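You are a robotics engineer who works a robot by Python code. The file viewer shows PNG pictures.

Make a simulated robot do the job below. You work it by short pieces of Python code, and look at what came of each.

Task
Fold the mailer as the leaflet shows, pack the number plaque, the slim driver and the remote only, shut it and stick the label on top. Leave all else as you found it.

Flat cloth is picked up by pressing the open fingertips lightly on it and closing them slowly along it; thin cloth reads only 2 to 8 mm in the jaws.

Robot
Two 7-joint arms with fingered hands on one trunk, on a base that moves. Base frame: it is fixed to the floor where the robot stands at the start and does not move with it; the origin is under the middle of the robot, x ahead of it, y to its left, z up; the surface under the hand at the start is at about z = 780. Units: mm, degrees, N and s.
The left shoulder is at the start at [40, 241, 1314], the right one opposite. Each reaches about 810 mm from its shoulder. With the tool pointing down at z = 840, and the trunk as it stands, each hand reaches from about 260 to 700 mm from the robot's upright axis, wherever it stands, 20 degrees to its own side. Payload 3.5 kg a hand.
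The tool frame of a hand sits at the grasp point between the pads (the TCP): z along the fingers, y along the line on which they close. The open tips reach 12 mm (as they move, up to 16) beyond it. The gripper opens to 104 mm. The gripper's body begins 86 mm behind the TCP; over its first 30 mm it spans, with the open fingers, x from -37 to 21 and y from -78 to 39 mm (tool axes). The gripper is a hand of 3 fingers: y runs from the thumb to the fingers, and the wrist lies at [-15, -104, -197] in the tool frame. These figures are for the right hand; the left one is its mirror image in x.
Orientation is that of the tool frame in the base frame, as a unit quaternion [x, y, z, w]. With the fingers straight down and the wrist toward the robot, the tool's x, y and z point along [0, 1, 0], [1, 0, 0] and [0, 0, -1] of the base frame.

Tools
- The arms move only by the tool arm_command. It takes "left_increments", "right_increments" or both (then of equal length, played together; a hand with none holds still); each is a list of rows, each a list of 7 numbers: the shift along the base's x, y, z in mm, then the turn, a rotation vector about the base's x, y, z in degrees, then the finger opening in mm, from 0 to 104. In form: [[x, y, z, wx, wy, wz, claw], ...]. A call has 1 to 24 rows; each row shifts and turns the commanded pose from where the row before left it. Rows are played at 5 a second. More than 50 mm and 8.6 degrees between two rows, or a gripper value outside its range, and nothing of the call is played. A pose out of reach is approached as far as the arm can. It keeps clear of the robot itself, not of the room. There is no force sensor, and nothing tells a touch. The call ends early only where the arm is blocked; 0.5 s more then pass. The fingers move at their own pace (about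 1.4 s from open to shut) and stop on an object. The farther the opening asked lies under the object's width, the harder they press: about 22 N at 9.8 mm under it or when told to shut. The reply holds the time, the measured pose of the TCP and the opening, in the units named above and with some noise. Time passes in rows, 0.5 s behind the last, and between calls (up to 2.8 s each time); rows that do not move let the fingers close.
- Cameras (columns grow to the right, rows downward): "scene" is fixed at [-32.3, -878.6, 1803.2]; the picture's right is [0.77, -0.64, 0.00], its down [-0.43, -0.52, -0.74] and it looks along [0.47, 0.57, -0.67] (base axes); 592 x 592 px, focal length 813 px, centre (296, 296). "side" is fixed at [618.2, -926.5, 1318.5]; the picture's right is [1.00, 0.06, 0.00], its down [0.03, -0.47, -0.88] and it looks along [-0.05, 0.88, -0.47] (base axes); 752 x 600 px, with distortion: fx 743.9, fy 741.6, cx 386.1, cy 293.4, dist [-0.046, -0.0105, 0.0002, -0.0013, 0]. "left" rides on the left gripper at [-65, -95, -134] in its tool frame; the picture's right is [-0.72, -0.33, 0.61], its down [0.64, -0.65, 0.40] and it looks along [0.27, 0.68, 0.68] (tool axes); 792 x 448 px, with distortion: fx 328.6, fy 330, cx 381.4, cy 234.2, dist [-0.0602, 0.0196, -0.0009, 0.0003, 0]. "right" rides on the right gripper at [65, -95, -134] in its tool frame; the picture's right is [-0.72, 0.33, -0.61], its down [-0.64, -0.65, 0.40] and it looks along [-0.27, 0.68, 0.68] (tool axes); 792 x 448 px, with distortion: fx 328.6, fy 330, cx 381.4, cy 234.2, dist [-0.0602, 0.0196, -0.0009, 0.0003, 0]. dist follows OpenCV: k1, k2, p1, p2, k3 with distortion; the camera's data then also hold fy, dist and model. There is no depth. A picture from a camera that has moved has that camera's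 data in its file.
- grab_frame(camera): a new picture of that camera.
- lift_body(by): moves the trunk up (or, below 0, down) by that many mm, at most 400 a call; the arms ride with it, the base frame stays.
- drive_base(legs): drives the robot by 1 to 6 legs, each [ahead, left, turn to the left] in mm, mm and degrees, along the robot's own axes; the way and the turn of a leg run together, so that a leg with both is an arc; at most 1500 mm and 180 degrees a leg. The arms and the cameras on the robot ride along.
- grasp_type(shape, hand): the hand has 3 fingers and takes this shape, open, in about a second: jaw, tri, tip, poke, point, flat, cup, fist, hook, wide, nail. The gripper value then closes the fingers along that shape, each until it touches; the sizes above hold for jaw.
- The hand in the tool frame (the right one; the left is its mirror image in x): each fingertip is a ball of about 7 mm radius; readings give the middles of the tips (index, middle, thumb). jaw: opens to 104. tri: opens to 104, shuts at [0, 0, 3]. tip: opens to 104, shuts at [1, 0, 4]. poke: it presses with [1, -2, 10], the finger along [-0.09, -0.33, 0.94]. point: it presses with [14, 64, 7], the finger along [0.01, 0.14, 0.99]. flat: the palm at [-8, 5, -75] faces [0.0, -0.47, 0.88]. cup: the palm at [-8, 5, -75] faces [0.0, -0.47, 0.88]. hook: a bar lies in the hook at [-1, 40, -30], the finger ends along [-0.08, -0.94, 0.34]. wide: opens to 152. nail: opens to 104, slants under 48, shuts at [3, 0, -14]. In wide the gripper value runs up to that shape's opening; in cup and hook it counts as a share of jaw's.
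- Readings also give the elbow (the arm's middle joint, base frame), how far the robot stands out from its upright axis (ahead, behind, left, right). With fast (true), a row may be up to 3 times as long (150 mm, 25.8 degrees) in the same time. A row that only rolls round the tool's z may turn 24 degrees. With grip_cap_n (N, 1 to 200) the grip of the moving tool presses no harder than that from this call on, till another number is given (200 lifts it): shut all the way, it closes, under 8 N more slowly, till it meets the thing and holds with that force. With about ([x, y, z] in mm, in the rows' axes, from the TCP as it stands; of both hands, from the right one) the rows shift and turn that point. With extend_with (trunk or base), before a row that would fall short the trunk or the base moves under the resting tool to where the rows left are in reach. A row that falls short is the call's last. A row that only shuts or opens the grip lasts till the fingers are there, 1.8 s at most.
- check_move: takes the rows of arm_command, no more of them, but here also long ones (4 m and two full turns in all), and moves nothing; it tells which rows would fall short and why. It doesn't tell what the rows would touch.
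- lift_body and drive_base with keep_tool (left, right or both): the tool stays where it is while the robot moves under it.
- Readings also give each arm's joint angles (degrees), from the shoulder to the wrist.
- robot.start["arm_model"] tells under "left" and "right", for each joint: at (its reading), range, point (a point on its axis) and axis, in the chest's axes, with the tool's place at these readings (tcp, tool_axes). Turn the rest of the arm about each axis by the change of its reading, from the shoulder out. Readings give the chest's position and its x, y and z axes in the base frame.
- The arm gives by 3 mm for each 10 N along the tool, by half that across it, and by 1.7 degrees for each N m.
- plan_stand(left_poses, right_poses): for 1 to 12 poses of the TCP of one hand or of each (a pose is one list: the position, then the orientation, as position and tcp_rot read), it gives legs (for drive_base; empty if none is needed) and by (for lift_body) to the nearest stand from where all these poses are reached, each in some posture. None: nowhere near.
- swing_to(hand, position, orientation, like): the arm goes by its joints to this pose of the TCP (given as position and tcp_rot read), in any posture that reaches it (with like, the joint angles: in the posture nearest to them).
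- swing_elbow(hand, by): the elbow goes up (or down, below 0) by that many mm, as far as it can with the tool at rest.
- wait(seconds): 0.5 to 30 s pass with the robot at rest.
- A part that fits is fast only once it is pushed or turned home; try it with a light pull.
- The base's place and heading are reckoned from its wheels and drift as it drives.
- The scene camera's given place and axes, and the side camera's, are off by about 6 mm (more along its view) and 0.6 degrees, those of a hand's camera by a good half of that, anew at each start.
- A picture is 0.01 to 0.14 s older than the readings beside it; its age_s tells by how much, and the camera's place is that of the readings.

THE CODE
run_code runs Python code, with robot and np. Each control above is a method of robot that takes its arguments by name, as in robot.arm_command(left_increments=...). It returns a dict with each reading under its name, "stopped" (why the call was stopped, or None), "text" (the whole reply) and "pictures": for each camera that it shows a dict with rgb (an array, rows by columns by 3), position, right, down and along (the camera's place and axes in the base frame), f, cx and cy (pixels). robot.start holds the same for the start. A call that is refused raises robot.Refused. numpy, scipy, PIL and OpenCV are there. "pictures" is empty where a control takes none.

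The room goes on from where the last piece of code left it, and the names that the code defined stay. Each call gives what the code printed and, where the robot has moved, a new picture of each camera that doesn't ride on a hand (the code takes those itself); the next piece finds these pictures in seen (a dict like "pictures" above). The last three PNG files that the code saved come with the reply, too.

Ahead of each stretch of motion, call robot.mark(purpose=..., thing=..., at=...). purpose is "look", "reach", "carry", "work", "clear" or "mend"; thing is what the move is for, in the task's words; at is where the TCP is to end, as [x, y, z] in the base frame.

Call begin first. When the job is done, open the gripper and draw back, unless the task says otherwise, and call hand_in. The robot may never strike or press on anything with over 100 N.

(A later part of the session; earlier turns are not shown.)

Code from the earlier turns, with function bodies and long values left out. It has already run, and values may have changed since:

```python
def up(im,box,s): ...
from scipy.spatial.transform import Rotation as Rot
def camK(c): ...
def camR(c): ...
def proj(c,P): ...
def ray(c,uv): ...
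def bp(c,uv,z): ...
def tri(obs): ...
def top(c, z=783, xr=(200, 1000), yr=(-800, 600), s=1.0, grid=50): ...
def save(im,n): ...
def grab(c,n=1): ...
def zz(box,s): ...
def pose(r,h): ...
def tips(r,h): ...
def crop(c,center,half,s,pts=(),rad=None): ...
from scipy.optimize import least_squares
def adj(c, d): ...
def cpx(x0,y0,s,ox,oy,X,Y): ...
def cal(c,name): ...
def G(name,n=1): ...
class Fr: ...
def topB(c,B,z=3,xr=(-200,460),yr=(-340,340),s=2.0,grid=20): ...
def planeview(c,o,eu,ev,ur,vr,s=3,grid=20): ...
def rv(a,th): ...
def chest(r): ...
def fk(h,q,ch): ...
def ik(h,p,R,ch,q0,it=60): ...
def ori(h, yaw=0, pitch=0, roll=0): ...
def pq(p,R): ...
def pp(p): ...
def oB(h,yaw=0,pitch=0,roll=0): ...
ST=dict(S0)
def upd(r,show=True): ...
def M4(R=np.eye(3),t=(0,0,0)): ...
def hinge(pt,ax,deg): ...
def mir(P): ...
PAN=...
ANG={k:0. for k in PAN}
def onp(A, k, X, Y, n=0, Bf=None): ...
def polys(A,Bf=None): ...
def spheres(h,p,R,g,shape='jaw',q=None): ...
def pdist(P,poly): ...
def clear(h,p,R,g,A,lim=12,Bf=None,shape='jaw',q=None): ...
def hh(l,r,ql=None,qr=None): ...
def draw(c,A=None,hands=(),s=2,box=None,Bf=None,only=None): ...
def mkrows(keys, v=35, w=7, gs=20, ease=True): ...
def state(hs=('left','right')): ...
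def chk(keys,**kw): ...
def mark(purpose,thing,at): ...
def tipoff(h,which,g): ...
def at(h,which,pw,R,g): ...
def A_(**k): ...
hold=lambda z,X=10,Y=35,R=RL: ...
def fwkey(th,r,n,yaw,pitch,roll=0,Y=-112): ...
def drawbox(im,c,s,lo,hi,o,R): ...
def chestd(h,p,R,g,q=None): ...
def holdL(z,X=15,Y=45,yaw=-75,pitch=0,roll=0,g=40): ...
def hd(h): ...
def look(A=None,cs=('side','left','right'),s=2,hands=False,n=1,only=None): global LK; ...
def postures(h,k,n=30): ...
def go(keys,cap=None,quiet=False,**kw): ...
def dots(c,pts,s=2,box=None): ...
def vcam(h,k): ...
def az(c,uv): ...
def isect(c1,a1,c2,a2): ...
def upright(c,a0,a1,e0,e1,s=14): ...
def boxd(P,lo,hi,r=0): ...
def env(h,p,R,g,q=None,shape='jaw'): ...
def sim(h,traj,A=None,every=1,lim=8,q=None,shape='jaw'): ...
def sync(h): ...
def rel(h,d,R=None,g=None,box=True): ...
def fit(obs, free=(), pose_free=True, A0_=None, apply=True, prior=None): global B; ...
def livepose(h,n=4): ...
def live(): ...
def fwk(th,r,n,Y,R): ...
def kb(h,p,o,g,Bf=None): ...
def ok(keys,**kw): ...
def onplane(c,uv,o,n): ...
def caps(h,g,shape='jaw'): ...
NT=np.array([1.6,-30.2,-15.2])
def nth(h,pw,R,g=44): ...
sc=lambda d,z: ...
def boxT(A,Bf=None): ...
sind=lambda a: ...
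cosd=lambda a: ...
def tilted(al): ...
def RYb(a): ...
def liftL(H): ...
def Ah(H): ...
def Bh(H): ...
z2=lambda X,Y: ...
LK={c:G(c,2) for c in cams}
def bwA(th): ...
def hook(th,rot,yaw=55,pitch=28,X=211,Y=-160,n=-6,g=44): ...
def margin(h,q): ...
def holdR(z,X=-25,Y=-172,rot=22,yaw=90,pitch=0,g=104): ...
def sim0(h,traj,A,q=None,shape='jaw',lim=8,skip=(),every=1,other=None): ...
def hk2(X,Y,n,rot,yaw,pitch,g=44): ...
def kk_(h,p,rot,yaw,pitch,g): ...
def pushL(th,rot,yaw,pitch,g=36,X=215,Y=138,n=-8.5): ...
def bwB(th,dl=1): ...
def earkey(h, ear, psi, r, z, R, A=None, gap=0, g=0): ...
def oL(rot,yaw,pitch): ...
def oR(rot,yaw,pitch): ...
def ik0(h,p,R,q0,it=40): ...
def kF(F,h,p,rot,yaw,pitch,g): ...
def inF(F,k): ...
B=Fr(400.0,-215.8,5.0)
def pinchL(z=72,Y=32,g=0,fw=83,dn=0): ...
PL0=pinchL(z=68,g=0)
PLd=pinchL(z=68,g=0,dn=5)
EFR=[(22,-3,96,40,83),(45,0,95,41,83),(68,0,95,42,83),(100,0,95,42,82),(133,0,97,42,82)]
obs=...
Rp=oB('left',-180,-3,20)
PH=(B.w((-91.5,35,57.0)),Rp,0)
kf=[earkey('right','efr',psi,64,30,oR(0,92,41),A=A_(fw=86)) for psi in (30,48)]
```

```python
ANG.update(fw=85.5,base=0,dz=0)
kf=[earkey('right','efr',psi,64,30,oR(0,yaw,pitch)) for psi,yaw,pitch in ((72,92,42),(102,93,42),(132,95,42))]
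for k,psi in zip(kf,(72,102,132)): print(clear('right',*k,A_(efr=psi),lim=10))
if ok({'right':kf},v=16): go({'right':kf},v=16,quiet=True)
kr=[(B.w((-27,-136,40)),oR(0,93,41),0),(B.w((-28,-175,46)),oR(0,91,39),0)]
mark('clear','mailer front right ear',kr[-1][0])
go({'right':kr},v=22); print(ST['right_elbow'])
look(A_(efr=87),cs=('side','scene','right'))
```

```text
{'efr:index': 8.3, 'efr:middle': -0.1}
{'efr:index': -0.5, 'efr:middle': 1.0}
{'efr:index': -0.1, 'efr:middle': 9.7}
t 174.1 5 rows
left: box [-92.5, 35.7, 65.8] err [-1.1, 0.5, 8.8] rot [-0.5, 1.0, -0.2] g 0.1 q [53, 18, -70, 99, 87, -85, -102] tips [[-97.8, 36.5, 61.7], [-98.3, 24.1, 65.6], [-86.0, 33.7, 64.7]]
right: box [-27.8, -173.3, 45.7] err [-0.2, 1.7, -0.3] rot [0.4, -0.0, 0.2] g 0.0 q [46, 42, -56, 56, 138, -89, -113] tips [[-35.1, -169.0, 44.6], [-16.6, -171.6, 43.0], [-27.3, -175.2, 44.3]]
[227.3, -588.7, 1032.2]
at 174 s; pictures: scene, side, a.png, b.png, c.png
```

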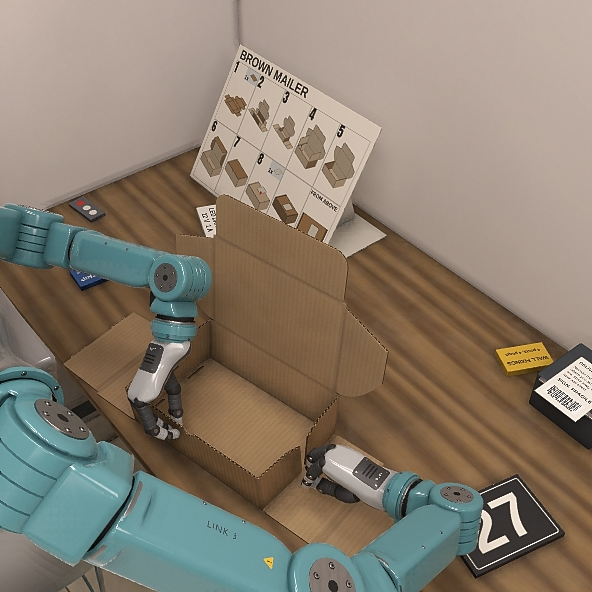

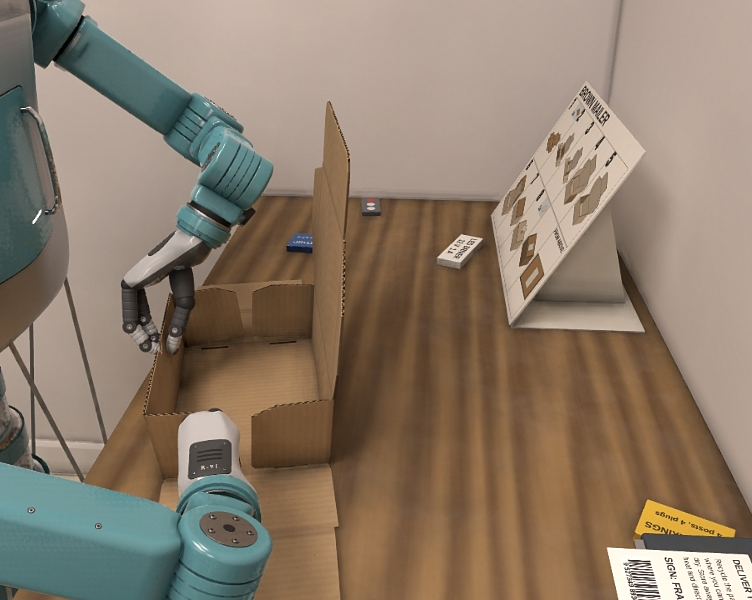

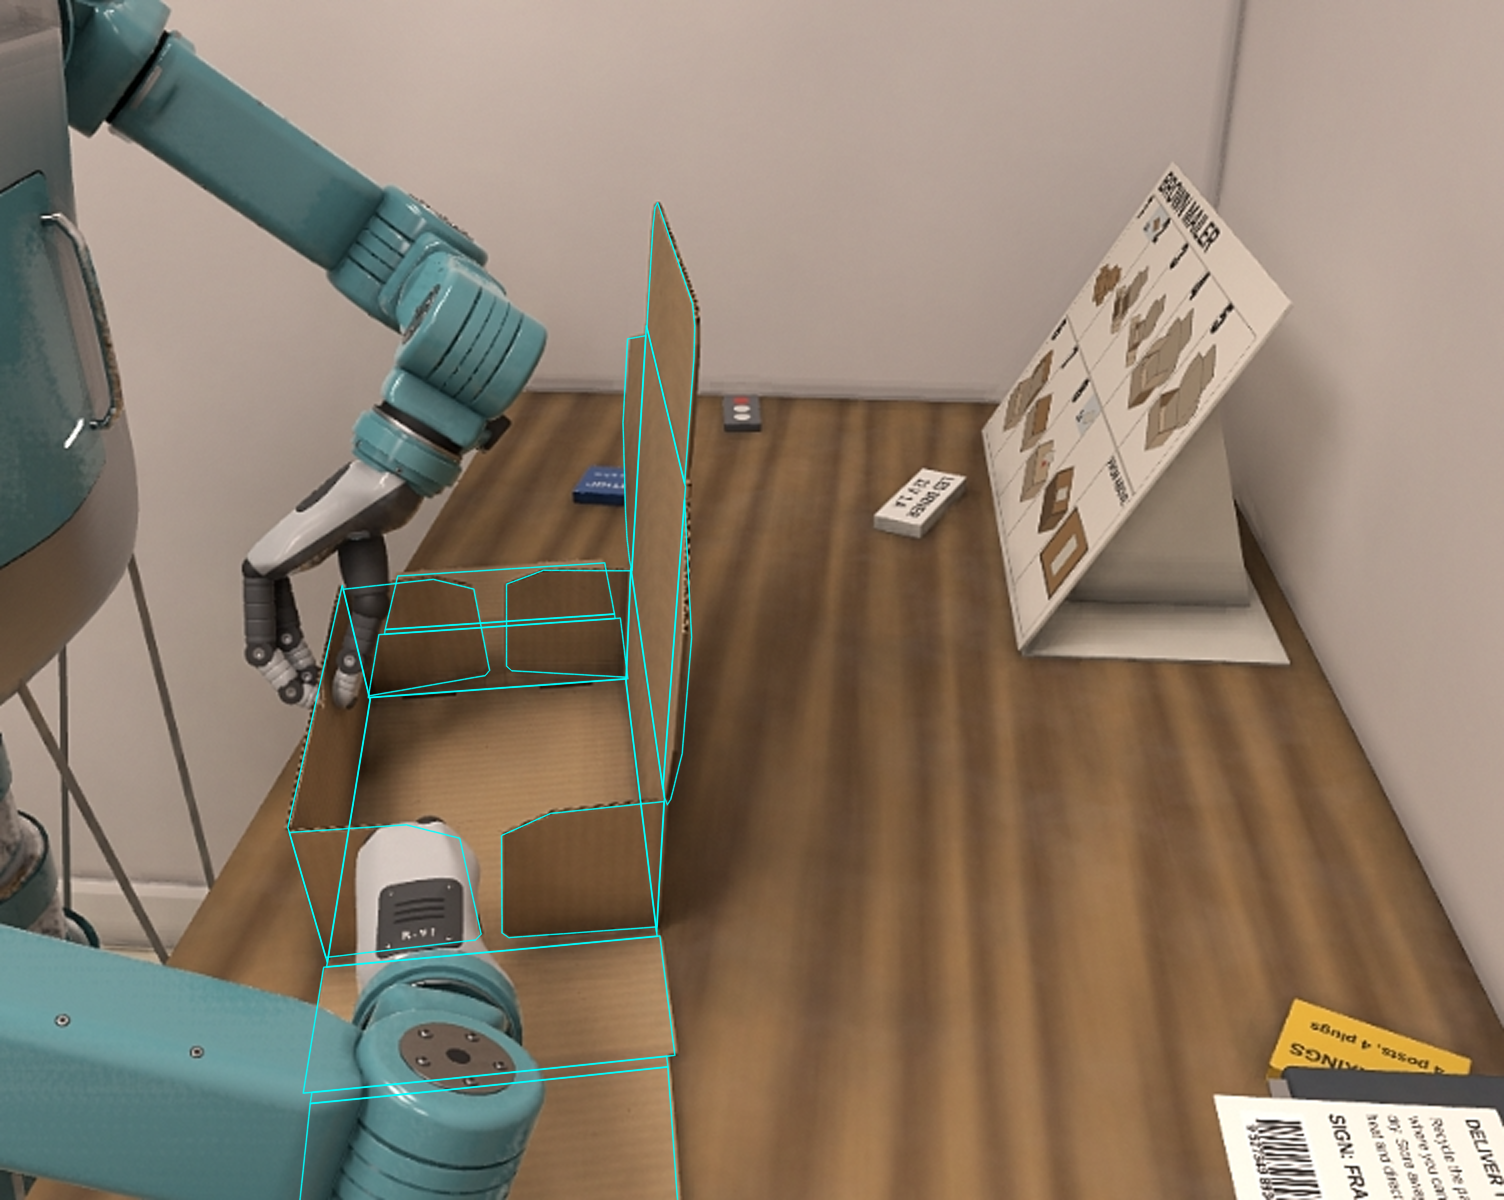

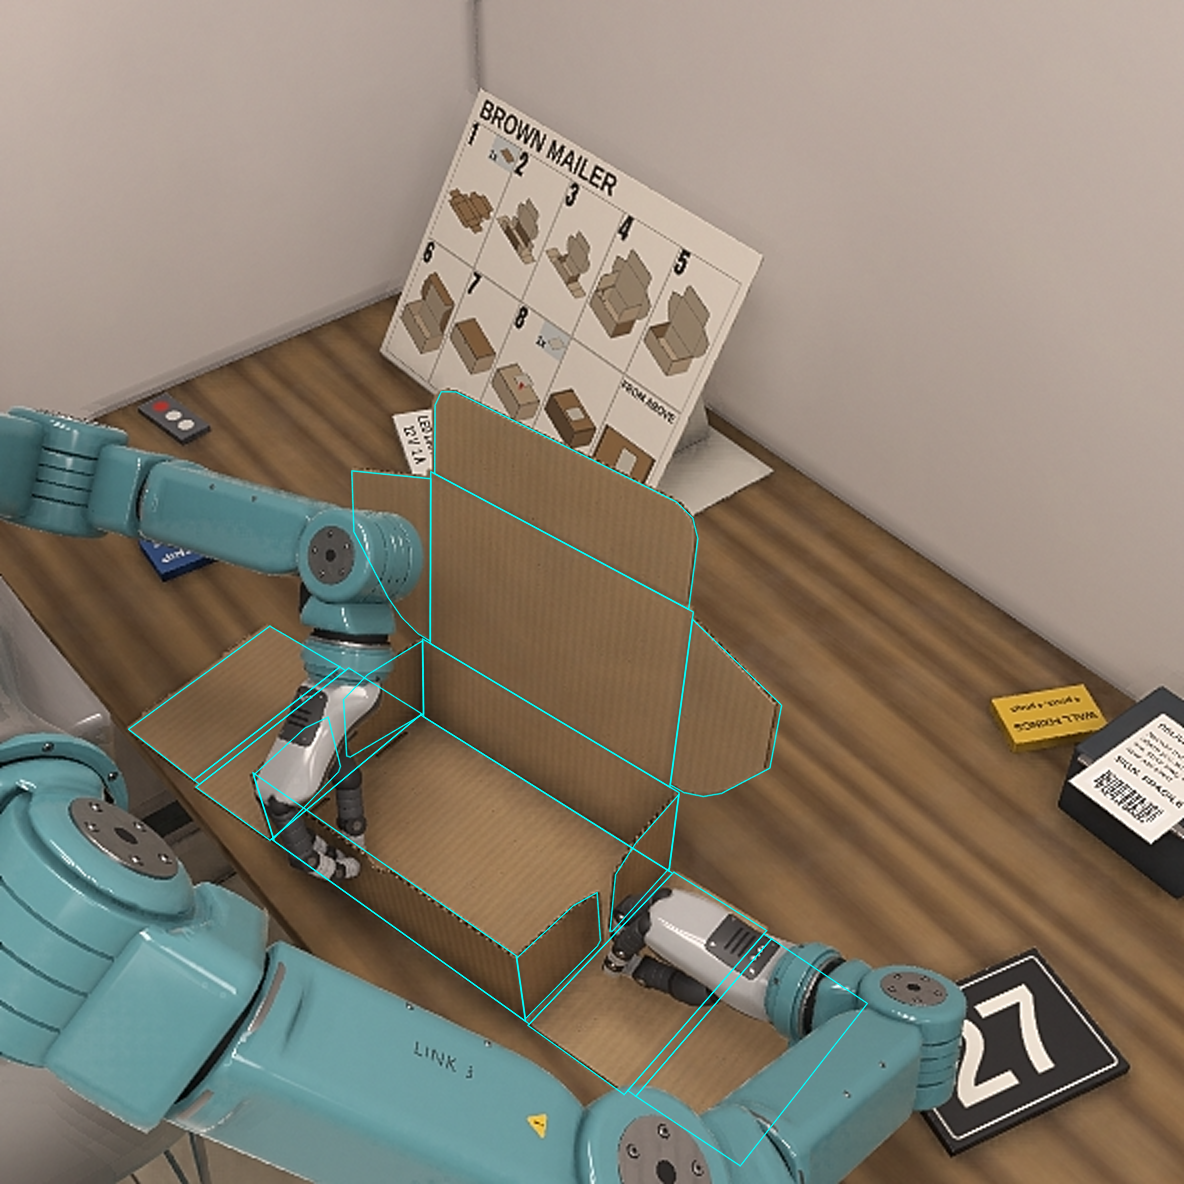

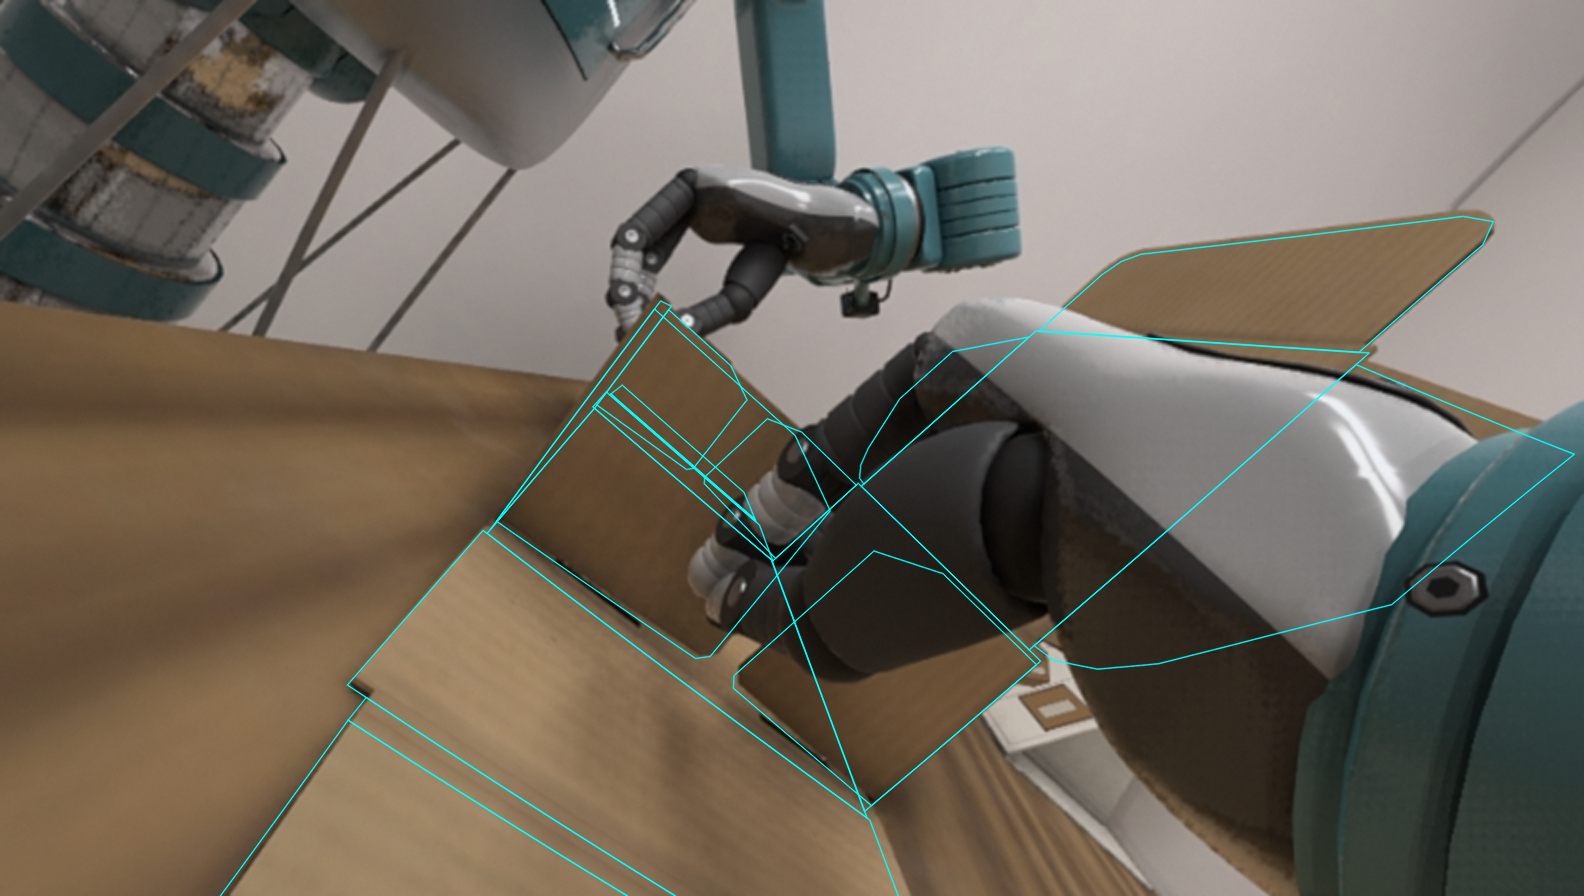

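```python
ANG.update(efr=87)
Bn=Fr(408,-203,4.0)
def pinchT(F,tilt,fw=85.5,z=65.5,Y=35.5,dn=0):
    a=A_(base=tilt,fw=fw); p=onp(a,'fw',-86.5-z,Y,-0.5,F)
    return (p-[0,0,dn],F.R@rv(np.array([0,1.,0]),np.radians(tilt))@F.R.T@ori('left',-180+F.yaw,-3,20),0)
print(pp(B.l(pinchT(B,0)[0])), pp(B.l(onp(A_(base=10),'ir',-62,-314.5,0))))
Bs=B; B=Bn
AT=A_(base=10.5)
q=np.array(ST['right_joint angles'],float)
def thumbK(h,p,yaw,pitch,g=34,rot=0): return at(h,'thumb',p,RYb(rot)@oB(h,yaw,pitch,0),g)
for yaw,pitch in ((60,48),(70,46),(55,52),(80,42)):
    k=thumbK('right',B.w((-58,-298,11.5)),yaw,pitch); qq,e=ik0('right',k[0],k[1],q)
    print(yaw,pitch,np.round(qq).astype(int).tolist(),round(e),pp(fk('right',qq,chest(ST))[2][3]),env('right',*k,q=qq),clear('right',*k,AT,lim=14,q=qq))
def sA(ph,al=0,s='r'): return A_(**{'s'+s:ph,'p'+s:al/2,'i'+s:al/2})
LF=[(12,2,62,48),(28,8,65,44),(45,12,69,38),(62,14,73,32),(80,15,77,26),(89,35,81,20),(89,60,84,14)]
qq,e=ik0('right',*thumbK('right',B.w((-58,-298,11.5)),60,48)[:2],q)
for ph,al,yaw,pitch in LF:
    a=sA(ph,al); k=thumbK('right',onp(a,'ir',-55,-294,-10.5),yaw,pitch); qq,e=ik0('right',k[0],k[1],qq)
    print((ph,al),pp(B.l(k[0])),np.round(qq).astype(int).tolist(),round(e),pp(fk('right',qq,chest(ST))[2][3]),env('right',*k,q=qq),clear('right',*k,a,lim=8,q=qq),hh(pinchT(B,0),k))
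B=Bs
```

```text
[-92.1, 35.5, 66.8] [-59.7, -314.5, 27.3]
60 48 [3, 58, -28, 72, 164, -68, -127] 0 [79.7, -657.4, 1040.6] {'stub': (15, 'forearm')} {'ir:thumb': -7.9, 'ir:index': 11.9, 'table:thumb': 3.4}
70 46 [17, 59, -42, 65, 162, -76, -126] 0 [116.0, -657.4, 1048.2] {'stub': (33, 'elbow')} {'ir:thumb': -8.6, 'ir:index': 9.7, 'ir:middle': 12.4, 'table:thumb': 3.4}
55 52 [-2, 54, -19, 72, 164, -68, -128] 0 [61.1, -646.1, 1024.6] {'stub': (-8, 'forearm')} {'ir:thumb': -7.0, 'table:thumb': 3.4, 'table:wrist': 14.0}
80 42 [26, 58, -47, 61, 153, -83, -123] 0 [142.4, -651.1, 1049.2] {} {'ir:thumb': -10.3, 'ir:index': 6.2, 'ir:middle': 9.1, 'table:thumb': 3.4}
(12, 2) [-48.2, -279.7, 47.2] [4, 60, -28, 75, 164, -68, -125] 0 [82.0, -662.6, 1048.7] {'stub': (25, 'forearm')} {'ir:thumb': -11.0} (274.5, 'middle', 'index')
(28, 8) [-48.3, -262.0, 95.5] [1, 69, -25, 90, 164, -59, -119] 0 [78.2, -685.6, 1091.8] {} {'ir:thumb': -3.9} (259.3, 'middle', 'index')
(45, 12) [-48.6, -228.1, 135.5] [5, 77, -27, 103, 159, -49, -109] 0 [87.2, -698.4, 1129.7] {} {'ir:thumb': 0.6} (233.6, 'palm', 'index')
(62, 14) [-49.3, -185.0, 161.8] [17, 78, -33, 114, 144, -43, -90] 0 [102.1, -698.7, 1136.8] {} {'ir:thumb': 0.6} (188.5, 'palm', 'index')
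(80, 15) [-50.3, -133.8, 174.2] [32, 72, -42, 121, 122, -43, -65] 0 [131.8, -687.8, 1118.3] {} {'ir:thumb': 0.7} (132.1, 'flange', 'middle')
(89, 35) [-51.5, -83.6, 167.0] [43, 62, -51, 124, 103, -47, -46] 0 [174.3, -663.0, 1091.6] {} {'ir:thumb': 0.7} (75.8, 'flange', 'middle')
(89, 60) [-52.6, -58.2, 146.6] [48, 55, -57, 123, 91, -53, -37] 0 [203.7, -639.2, 1075.2] {} {'ir:thumb': 0.8} (48.9, 'flange', 'middle')
at 174 s; pictures: none, as the robot has not moved
```

```python
print({k:(v[0],v[1],v[2],np.array(v[3]).tolist()) for k,v in PAN.items()})
look(ANG,cs=('scene','side','right'))
```

```text
{'base': (None, None, None, [[-86.5, -134.0], [86.5, -134.0], [86.5, 134.0], [-86.5, 134.0]]), 'fw': ('base', (-86.5, 0), (0, 1, 0), [[-86.5, -130.5], [-86.5, 130.5], [-175.5, 130.5], [-175.5, -130.5]]), 'bw': ('base', (86.5, 0), (0, -1, 0), [[86.5, -130.5], [86.5, 130.5], [174.5, 130.5], [174.5, -130.5]]), 'lid': ('bw', (174.5, 0), (0, -1, 0), [[174.5, -122.0], [174.5, 122.0], [344.5, 122.0], [344.5, -122.0]]), 'tuck': ('lid', (344.5, 0), (0, -1, 0), [[344.5, -118.0], [344.5, 118.0], [405.0, 118.0], [419.0, 112.0], [425.0, 98.0], [425.0, -98.0], [419.0, -112.0], [405.0, -118.0]]), 'efl': ('fw', (0, 130.5), (1, 0, 0), [[-90.0, 130.5], [-90.0, 209.0], [-93.5, 212.5], [-157.0, 212.5], [-169.0, 188.0], [-172.5, 130.5]]), 'ebl': ('bw', (0, 130.5), (1, 0, 0), [[90.0, 130.5], [90.0, 209.0], [93.5, 212.5], [157.0, 212.5], [169.0, 188.0], [172.5, 130.5]]), 'sl': ('base', (0, 134), (1, 0, 0), [[-88.0, 134.0], [88.0, 134.0], [88.0, 221.5], [-88.0, 221.5]]), 'pl': ('sl', (0, 221.5), (1, 0, 0), [[-84.0, 221.5], [84.0, 221.5], [84.0, 228.5], [-84.0, 228.5]]), 'il': ('pl', (0, 228.5), (1, 0, 0), [[-84.0, 228.5], [84.0, 228.5], [81.0, 314.5], [-81.0, 314.5]]), 'dl': ('lid', (0, 122), (1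, 0, 0), [[177.0, 122.0], [178.0, 135.0], [186.0, 152.0], [200.0, 167.0], [250.0, 202.0], [309.5, 202.0], [338.0, 122.0]]), 'efr': ('fw', (0, -130.5), (-1, 0, 0), [[-90.0, -130.5], [-90.0, -209.0], [-93.5, -212.5], [-157.0, -212.5], [-169.0, -188.0], [-172.5, -130.5]]), 'ebr': ('bw', (0, -130.5), (-1, 0, 0), [[90.0, -130.5], [90.0, -209.0], [93.5, -212.5], [157.0, -212.5], [169.0, -188.0], [172.5, -130.5]]), 'sr': ('base', (0, -134), (-1, 0, 0), [[-88.0, -134.0], [88.0, -134.0], [88.0, -221.5], [-88.0, -221.5]]), 'pr': ('sr', (0, -221.5), (-1, 0, 0), [[-84.0, -221.5], [84.0, -221.5], [84.0, -228.5], [-84.0, -228.5]]), 'ir': ('pr', (0, -228.5), (-1, 0, 0), [[-84.0, -228.5], [84.0, -228.5], [81.0, -314.5], [-81.0, -314.5]]), 'dr': ('lid', (0, -122), (-1, 0, 0), [[177.0, -122.0], [178.0, -135.0], [186.0, -152.0], [200.0, -167.0], [250.0, -202.0], [309.5, -202.0], [338.0, -122.0]])}
at 174 s; pictures: a.png, b.png, c.png
```

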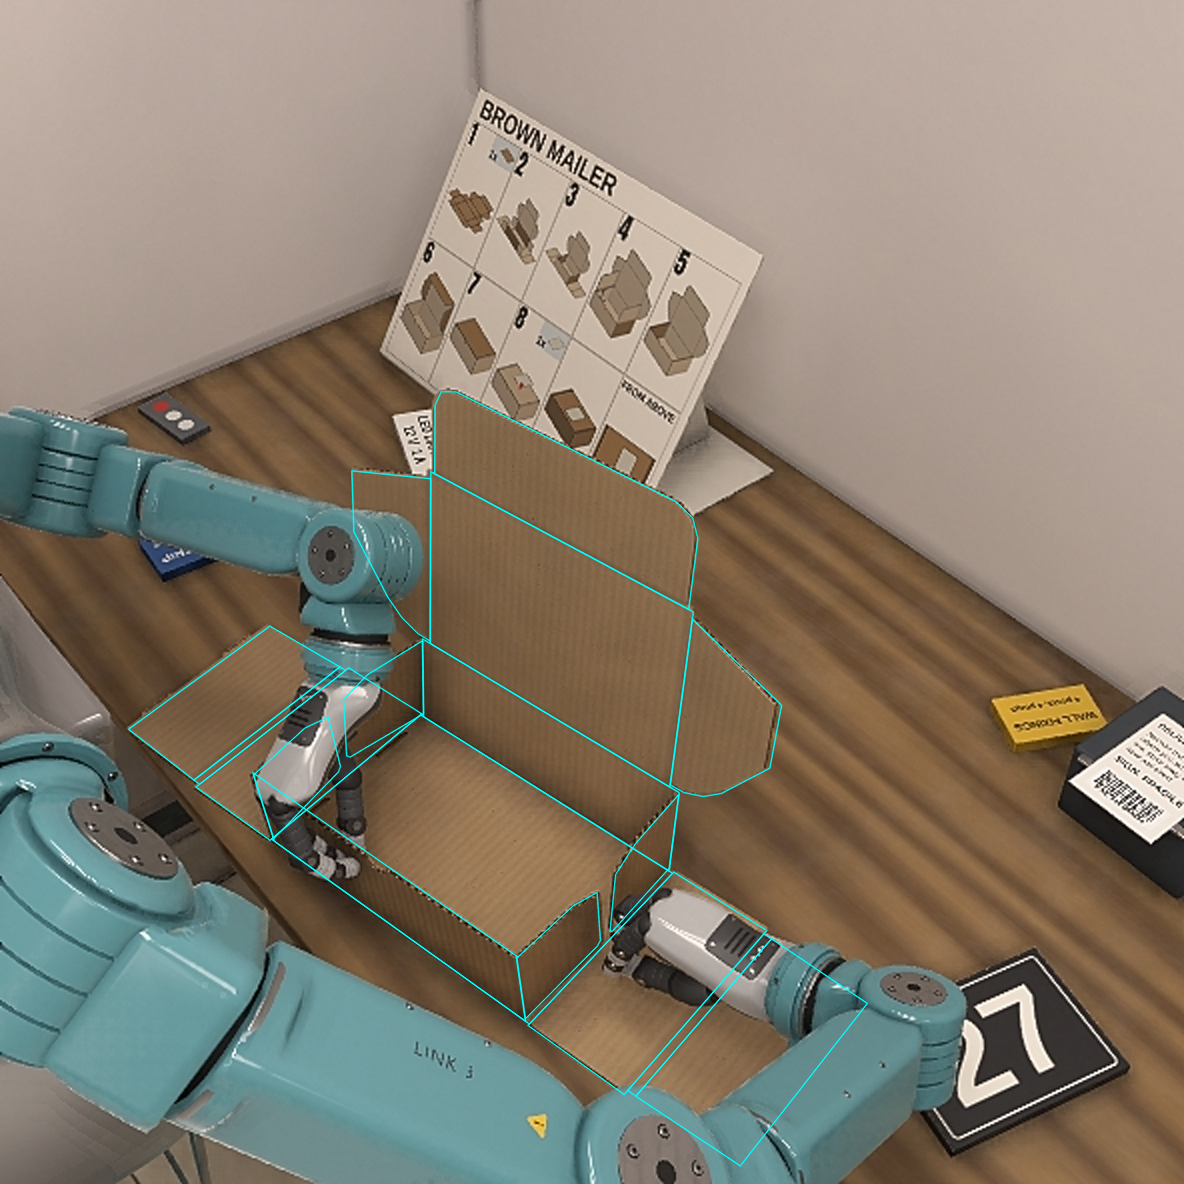

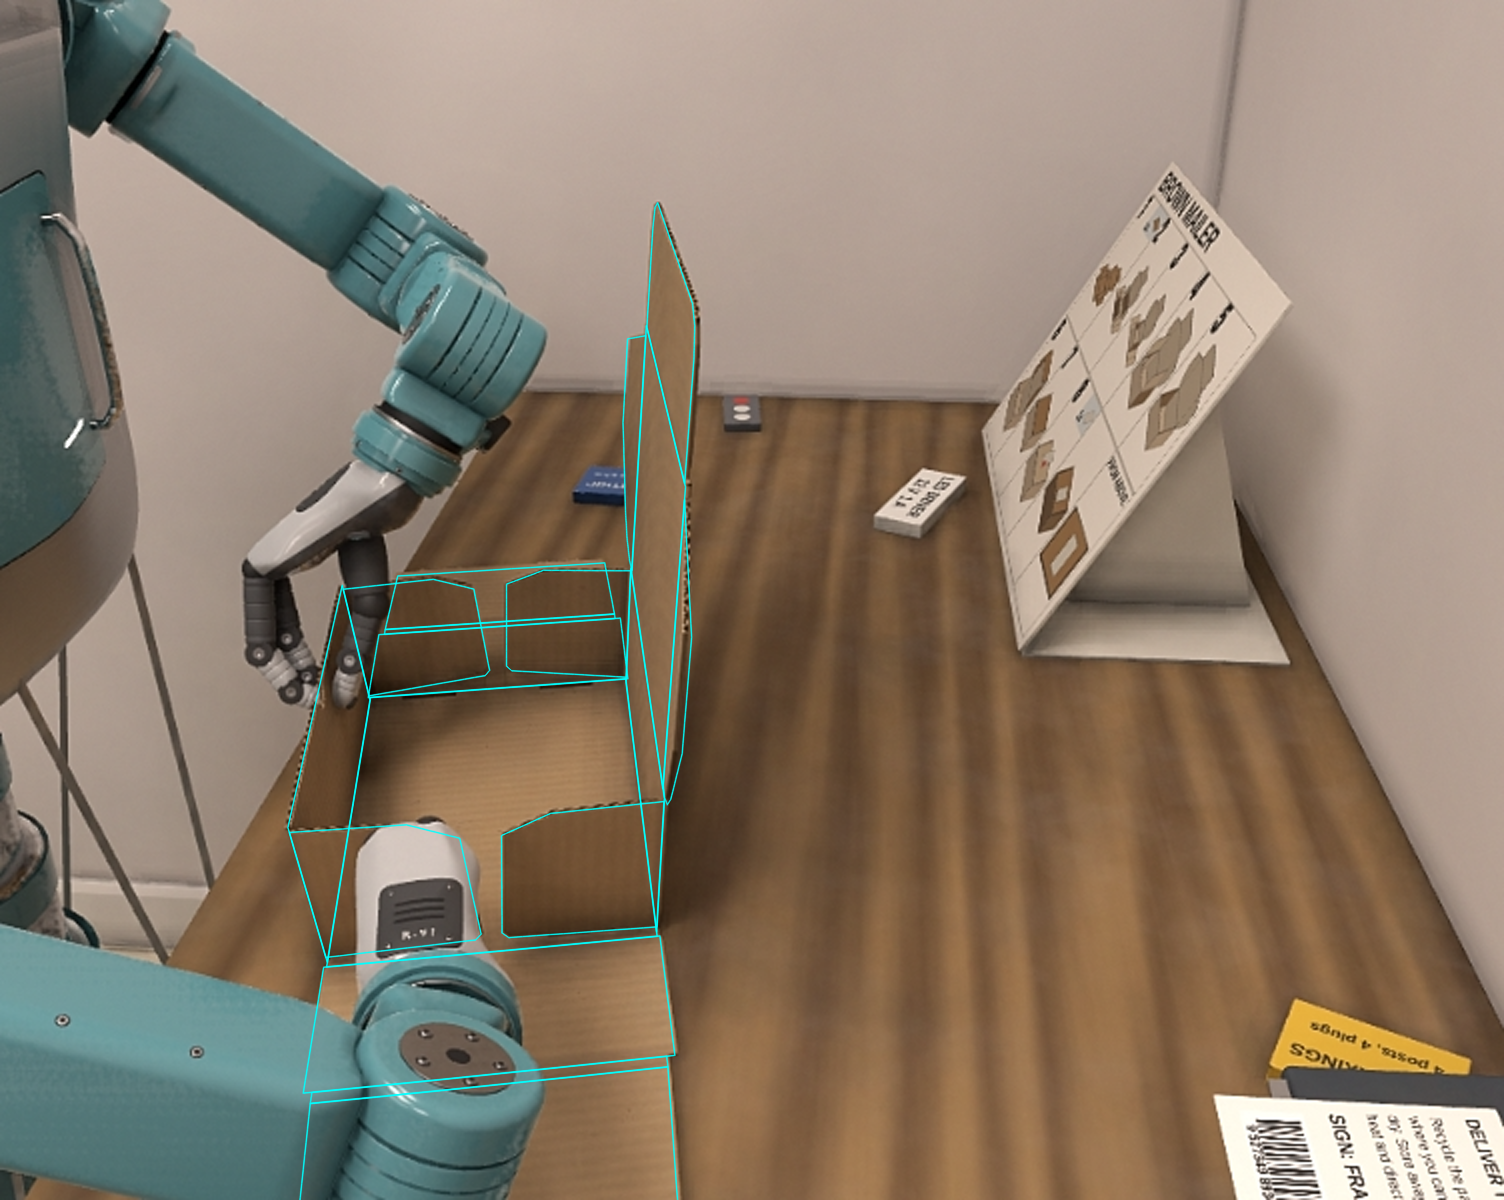

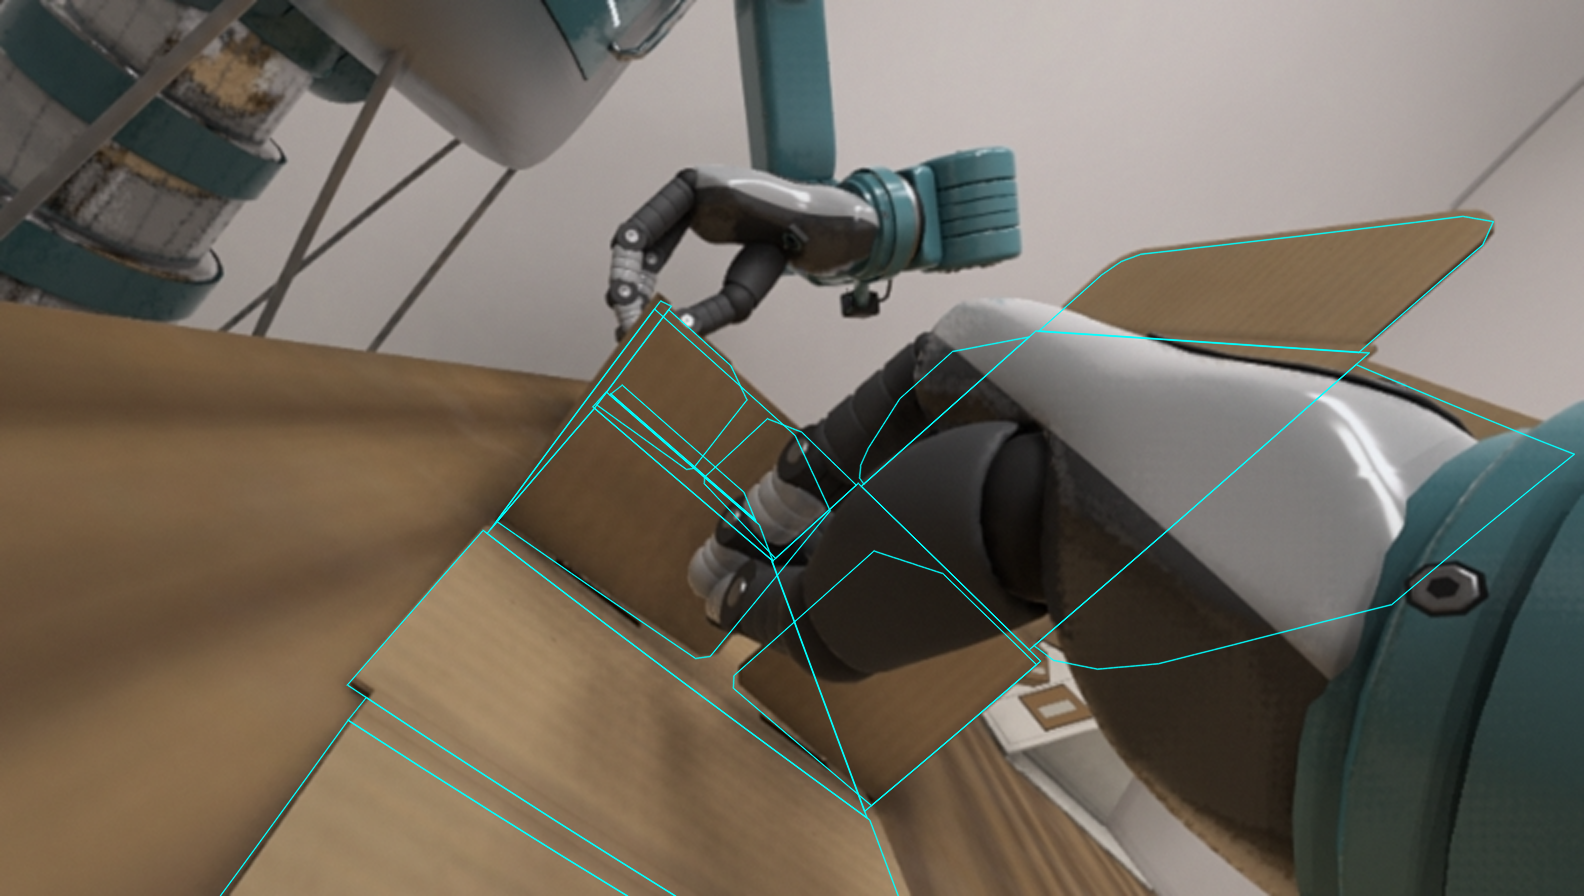

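```python
print(NT)
c=LK['scene']
for uv in [(1033,949),(1129,1067),(950,1146)]:
    print(bp(c,z2(*uv),789))
save(up(c['rgb'],(380,440,592,592),6),'a.png')
```

```text
[  1.6 -30.2 -15.2]
[ 680.6896662  -544.05734732  789.        ]
[ 655.33370958 -650.23818753  789.        ]
[ 512.65937046 -610.95800759  789.        ]
at 174 s; pictures: a.png
```

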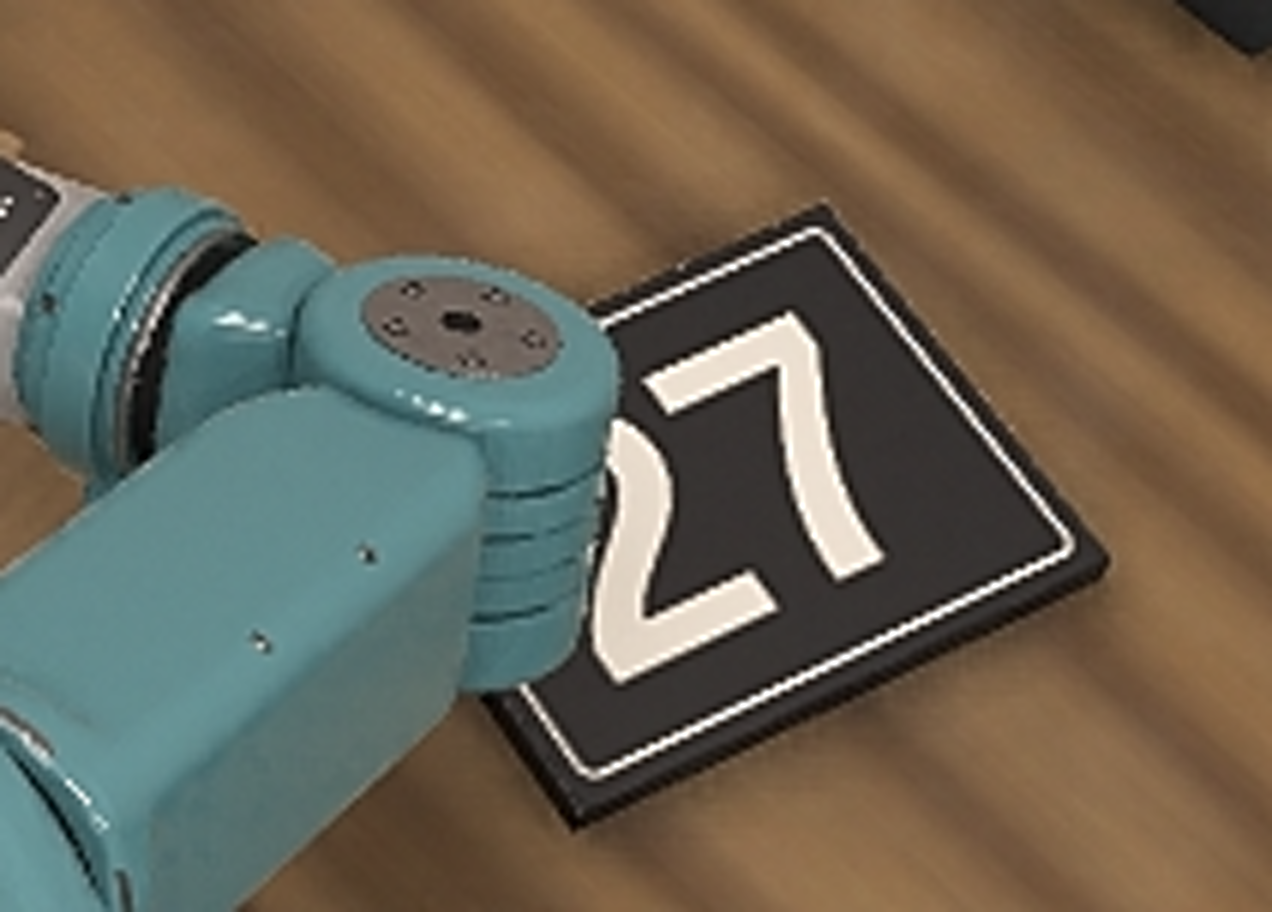

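```python
Bn=Fr(408,-199,4.0); Bold=B
def oF(F,h,yaw,pitch,roll=0): return ori(h,yaw+F.yaw,pitch,roll)
TL=13
At=A_(base=TL)
for Y in(-308,-305,-302):
  for X in(-55,-62):
    for yaw in (75,85):
        pw=Bn.w([X,Y,12.5]); k=at('right','thumb',pw,oF(Bn,'right',yaw,46),36)
        q,e=ik0('right',k[0],k[1],ST['right_joint angles'])
        print(Y,X,yaw,pp(Bn.l(k[0])),np.round(q).astype(int).tolist(),round(e),np.round(fk('right',q,chest(ST))[2][3]).astype(int).tolist(),env('right',*k,q=q),clear('right',*k,At,lim=8,Bf=Bn,q=q))
k=pinchT(Bn,TL); q,e=ik0('left',k[0],k[1],ST['left_joint angles']); print(pp(k[0]),np.round(q),e,env('left',*k,q=q),clear('left',*k,At,lim=8,Bf=Bn,q=q))
print(pp(pinchT(B,0)[0]),pp(pose(ST,'left')[0]))
```

```text
-308 -55 75 [-50.9, -292.7, 33.0] [23, 57, -44, 58, 158, -84, -125] 0 [136, -649, 1043] {'stub': (38, 'elbow')} {'ir:thumb': 1.6, 'ir:index': 5.9, 'table:thumb': 4.4}
-308 -55 85 [-53.6, -292.2, 33.0] [33, 52, -49, 47, 150, -96, -125] 0 [171, -630, 1037] {} {'ir:thumb': 1.4, 'ir:index': 4.4, 'table:thumb': 4.4}
-308 -62 75 [-57.9, -292.7, 33.0] [22, 58, -44, 60, 158, -83, -126] 0 [130, -653, 1046] {'stub': (37, 'elbow')} {'ir:thumb': 2.9, 'ir:index': 4.3, 'ir:middle': 7.8, 'table:thumb': 4.4}
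-308 -62 85 [-60.6, -292.2, 33.0] [31, 53, -48, 49, 151, -95, -125] 0 [164, -635, 1038] {} {'ir:thumb': 2.7, 'ir:index': 2.9, 'ir:middle': 6.4, 'table:thumb': 4.4}
-305 -55 75 [-50.9, -289.7, 33.0] [23, 57, -44, 59, 158, -83, -125] 0 [135, -650, 1043] {'stub': (37, 'elbow')} {'ir:thumb': -0.5, 'ir:index': 5.9, 'table:thumb': 4.4}
-305 -55 85 [-53.6, -289.2, 33.0] [33, 52, -49, 48, 150, -95, -125] 0 [170, -631, 1037] {} {'ir:thumb': -0.4, 'ir:index': 4.4, 'table:thumb': 4.4}
-305 -62 75 [-57.9, -289.7, 33.0] [22, 58, -44, 61, 158, -82, -126] 0 [129, -653, 1046] {'stub': (37, 'elbow')} {'ir:thumb': 0.6, 'ir:index': 4.3, 'ir:middle': 7.8, 'table:thumb': 4.4}
-305 -62 85 [-60.6, -289.2, 33.0] [31, 53, -48, 50, 151, -94, -125] 0 [163, -636, 1038] {} {'ir:thumb': 0.6, 'ir:index': 2.9, 'ir:middle': 6.4, 'table:thumb': 4.4}
-302 -55 75 [-50.9, -286.7, 33.0] [23, 57, -44, 60, 158, -82, -125] 0 [134, -650, 1044] {'stub': (37, 'elbow')} {'ir:thumb': -2.5, 'ir:index': 5.9, 'table:thumb': 4.4}
-302 -55 85 [-53.6, -286.2, 33.0] [32, 52, -49, 49, 151, -95, -125] 0 [168, -632, 1037] {} {'ir:thumb': -2.7, 'ir:index': 4.4, 'table:thumb': 4.4}
-302 -62 75 [-57.9, -286.7, 33.0] [21, 58, -44, 62, 158, -82, -125] 0 [128, -653, 1046] {'stub': (36, 'elbow')} {'ir:thumb': -1.2, 'ir:index': 4.3, 'ir:middle': 7.8, 'table:thumb': 4.4}
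-302 -62 85 [-60.6, -286.2, 33.0] [31, 53, -48, 51, 151, -94, -125] 0 [162, -636, 1038] {} {'ir:thumb': -1.5, 'ir:index': 2.9, 'ir:middle': 6.4, 'table:thumb': 4.4}
[332.8, -168.7, 885.3] [  59.   15.  -66.   85.  103.  -98. -113.] 0.010328071217907171 {} {'fw:thumb': -2.4, 'fw:index': -1.1, 'fw:middle': -1.5}
[312.5, -189.3, 846.8] [312.1, -189.2, 845.8]
at 174 s; pictures: none, as the robot has not moved
```

```python
def tK(F,h,p,yaw,pitch,g): return at(h,'thumb',F.w(p),oF(F,h,yaw,pitch),g)
Bm=Fr(409,-200,9.5)
KR=[tK(Bold,'right',(-42,-262,52),86,42,25),tK(Bn,'right',(-55,-338,52),82,45,46),tK(Bn,'right',(-58,-338,14),80,46,46)]
KL=[pinchT(Bold,2.0),pinchT(Bn,8),pinchT(Bn,TL)]
rows,traj=mkrows({'left':KL,'right':KR},v=[30,22,16],w=4)
n=len(traj['left']); print(n)
q=np.array(ST['right_joint angles'],float)
for l,r in zip(traj['left'],traj['right']):
    # box pose implied by the left hand
    s=least_squares(lambda x:np.r_[pinchT(Fr(*x[:3]),x[3])[0]-l[0],200*Rot.from_matrix(pinchT(Fr(*x[:3]),x[3])[1]@l[1].T).as_rotvec()],[410,-200,8,5]).x
    F=Fr(*s[:3]); q,e=ik0('right',r[0],r[1],q); a=A_(base=max(0,s[3]))
    print(pp(s),pp(onp(a,'ir',81,-314.5,0,F)),np.round(q).astype(int).tolist(),env('right',*r,q=q),clear('right',*r,a,lim=10,Bf=F,q=q))
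ok({'left':KL,'right':KR},v=[30,22,16],w=4)
```

```text
10
[411.7, -204.7, 12.2, -0.8] [557.3, -495.0, 781.5] [46, 43, -55, 54, 138, -91, -114] {} {}
[410.9, -204.7, 12.2, 0.4] [556.7, -494.9, 781.5] [47, 45, -54, 50, 140, -95, -115] {} {}
[410.2, -204.8, 12.1, 1.7] [555.3, -495.3, 781.7] [47, 46, -53, 47, 142, -97, -117] {} {}
[409.6, -204.2, 11.1, 3.0] [549.8, -497.1, 781.8] [45, 48, -52, 46, 144, -99, -117] {} {}
[409.0, -202.3, 8.5, 4.5] [535.7, -501.3, 781.9] [40, 53, -50, 50, 148, -97, -118] {} {}
[408.4, -200.0, 5.6, 6.2] [519.9, -505.1, 782.1] [35, 58, -48, 54, 152, -94, -119] {} {}
[408.0, -199.0, 4.0, 7.9] [510.9, -507.0, 782.3] [31, 60, -46, 56, 155, -93, -121] {} {}
[407.9, -199.2, 3.7, 9.8] [509.3, -507.8, 782.4] [30, 60, -46, 55, 155, -92, -122] {} {}
[407.9, -199.2, 3.7, 11.8] [509.3, -507.8, 782.6] [30, 57, -47, 50, 155, -94, -124] {} {}
[408.0, -199.0, 4.0, 13.0] [510.9, -507.1, 782.7] [31, 54, -47, 46, 154, -96, -126] {} {'table:thumb': 5.9}
at 174 s; pictures: scene, side
```

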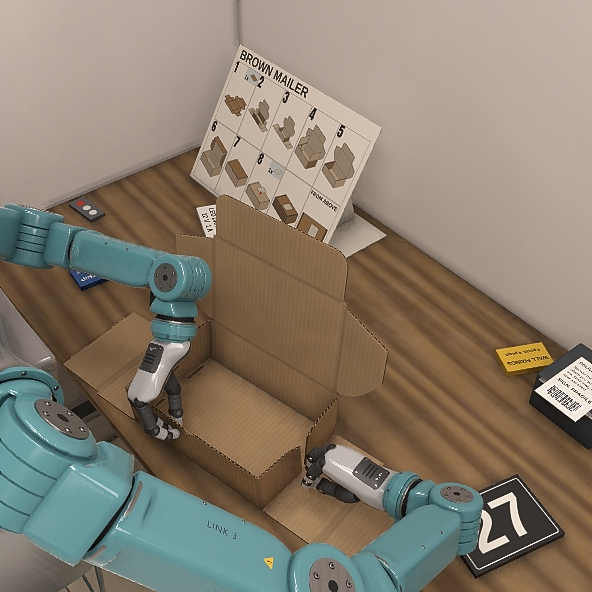

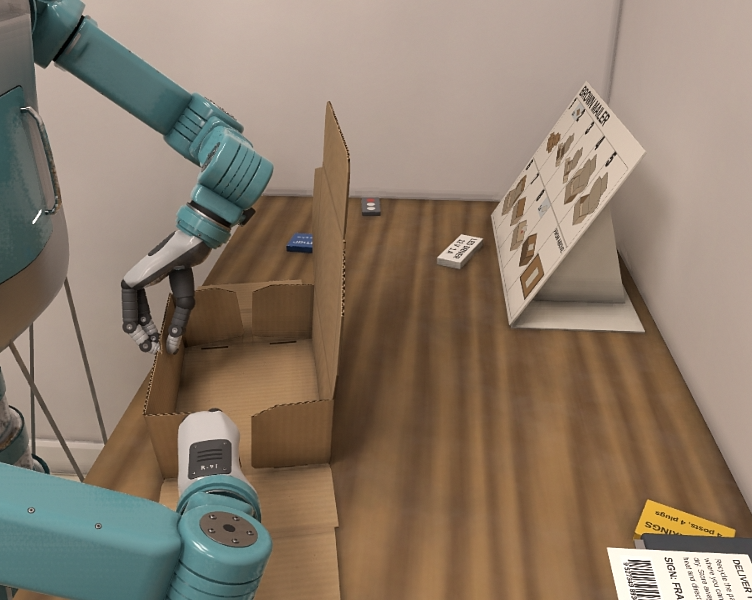

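```python
Bn=Fr(408,-197,4.0)
KR=[tK(Bold,'right',(-42,-262,52),86,42,25),tK(Bn,'right',(-55,-338,52),82,45,46),tK(Bn,'right',(-58,-338,15),80,46,46)]
KL=[pinchT(Fr(410,-203,12.1),2.0),pinchT(Bn,8),pinchT(Bn,TL)]
mark('reach','right side wall of the mailer',KR[-1][0])
go({'left':KL,'right':KR},v=[30,22,16],w=4)
B=Bn; ANG['base']=TL
look(ANG,cs=('scene','side','right'))
```

```text
t 176.5 10 rows
left: box [-67.2, 54.0, 106.2] err [0.2, 0.7, 0.9] rot [0.2, 0.6, -0.1] g 0.1 q [59, 14, -66, 85, 104, -99, -113] tips [[-73.0, 56.0, 102.2], [-74.5, 43.3, 107.2], [-61.1, 52.3, 103.6]]
right: box [-97.5, -300.1, 41.1] err [1.7, 0.4, 2.1] rot [0.1, -0.1, -0.0] g 44.3 q [27, 52, -34, 47, 145, -97, -122] tips [[-95.9, -275.9, 59.6], [-79.0, -281.1, 60.8], [-102.9, -318.8, 17.0]]
at 176 s; pictures: scene, side, a.png, b.png, c.png
```

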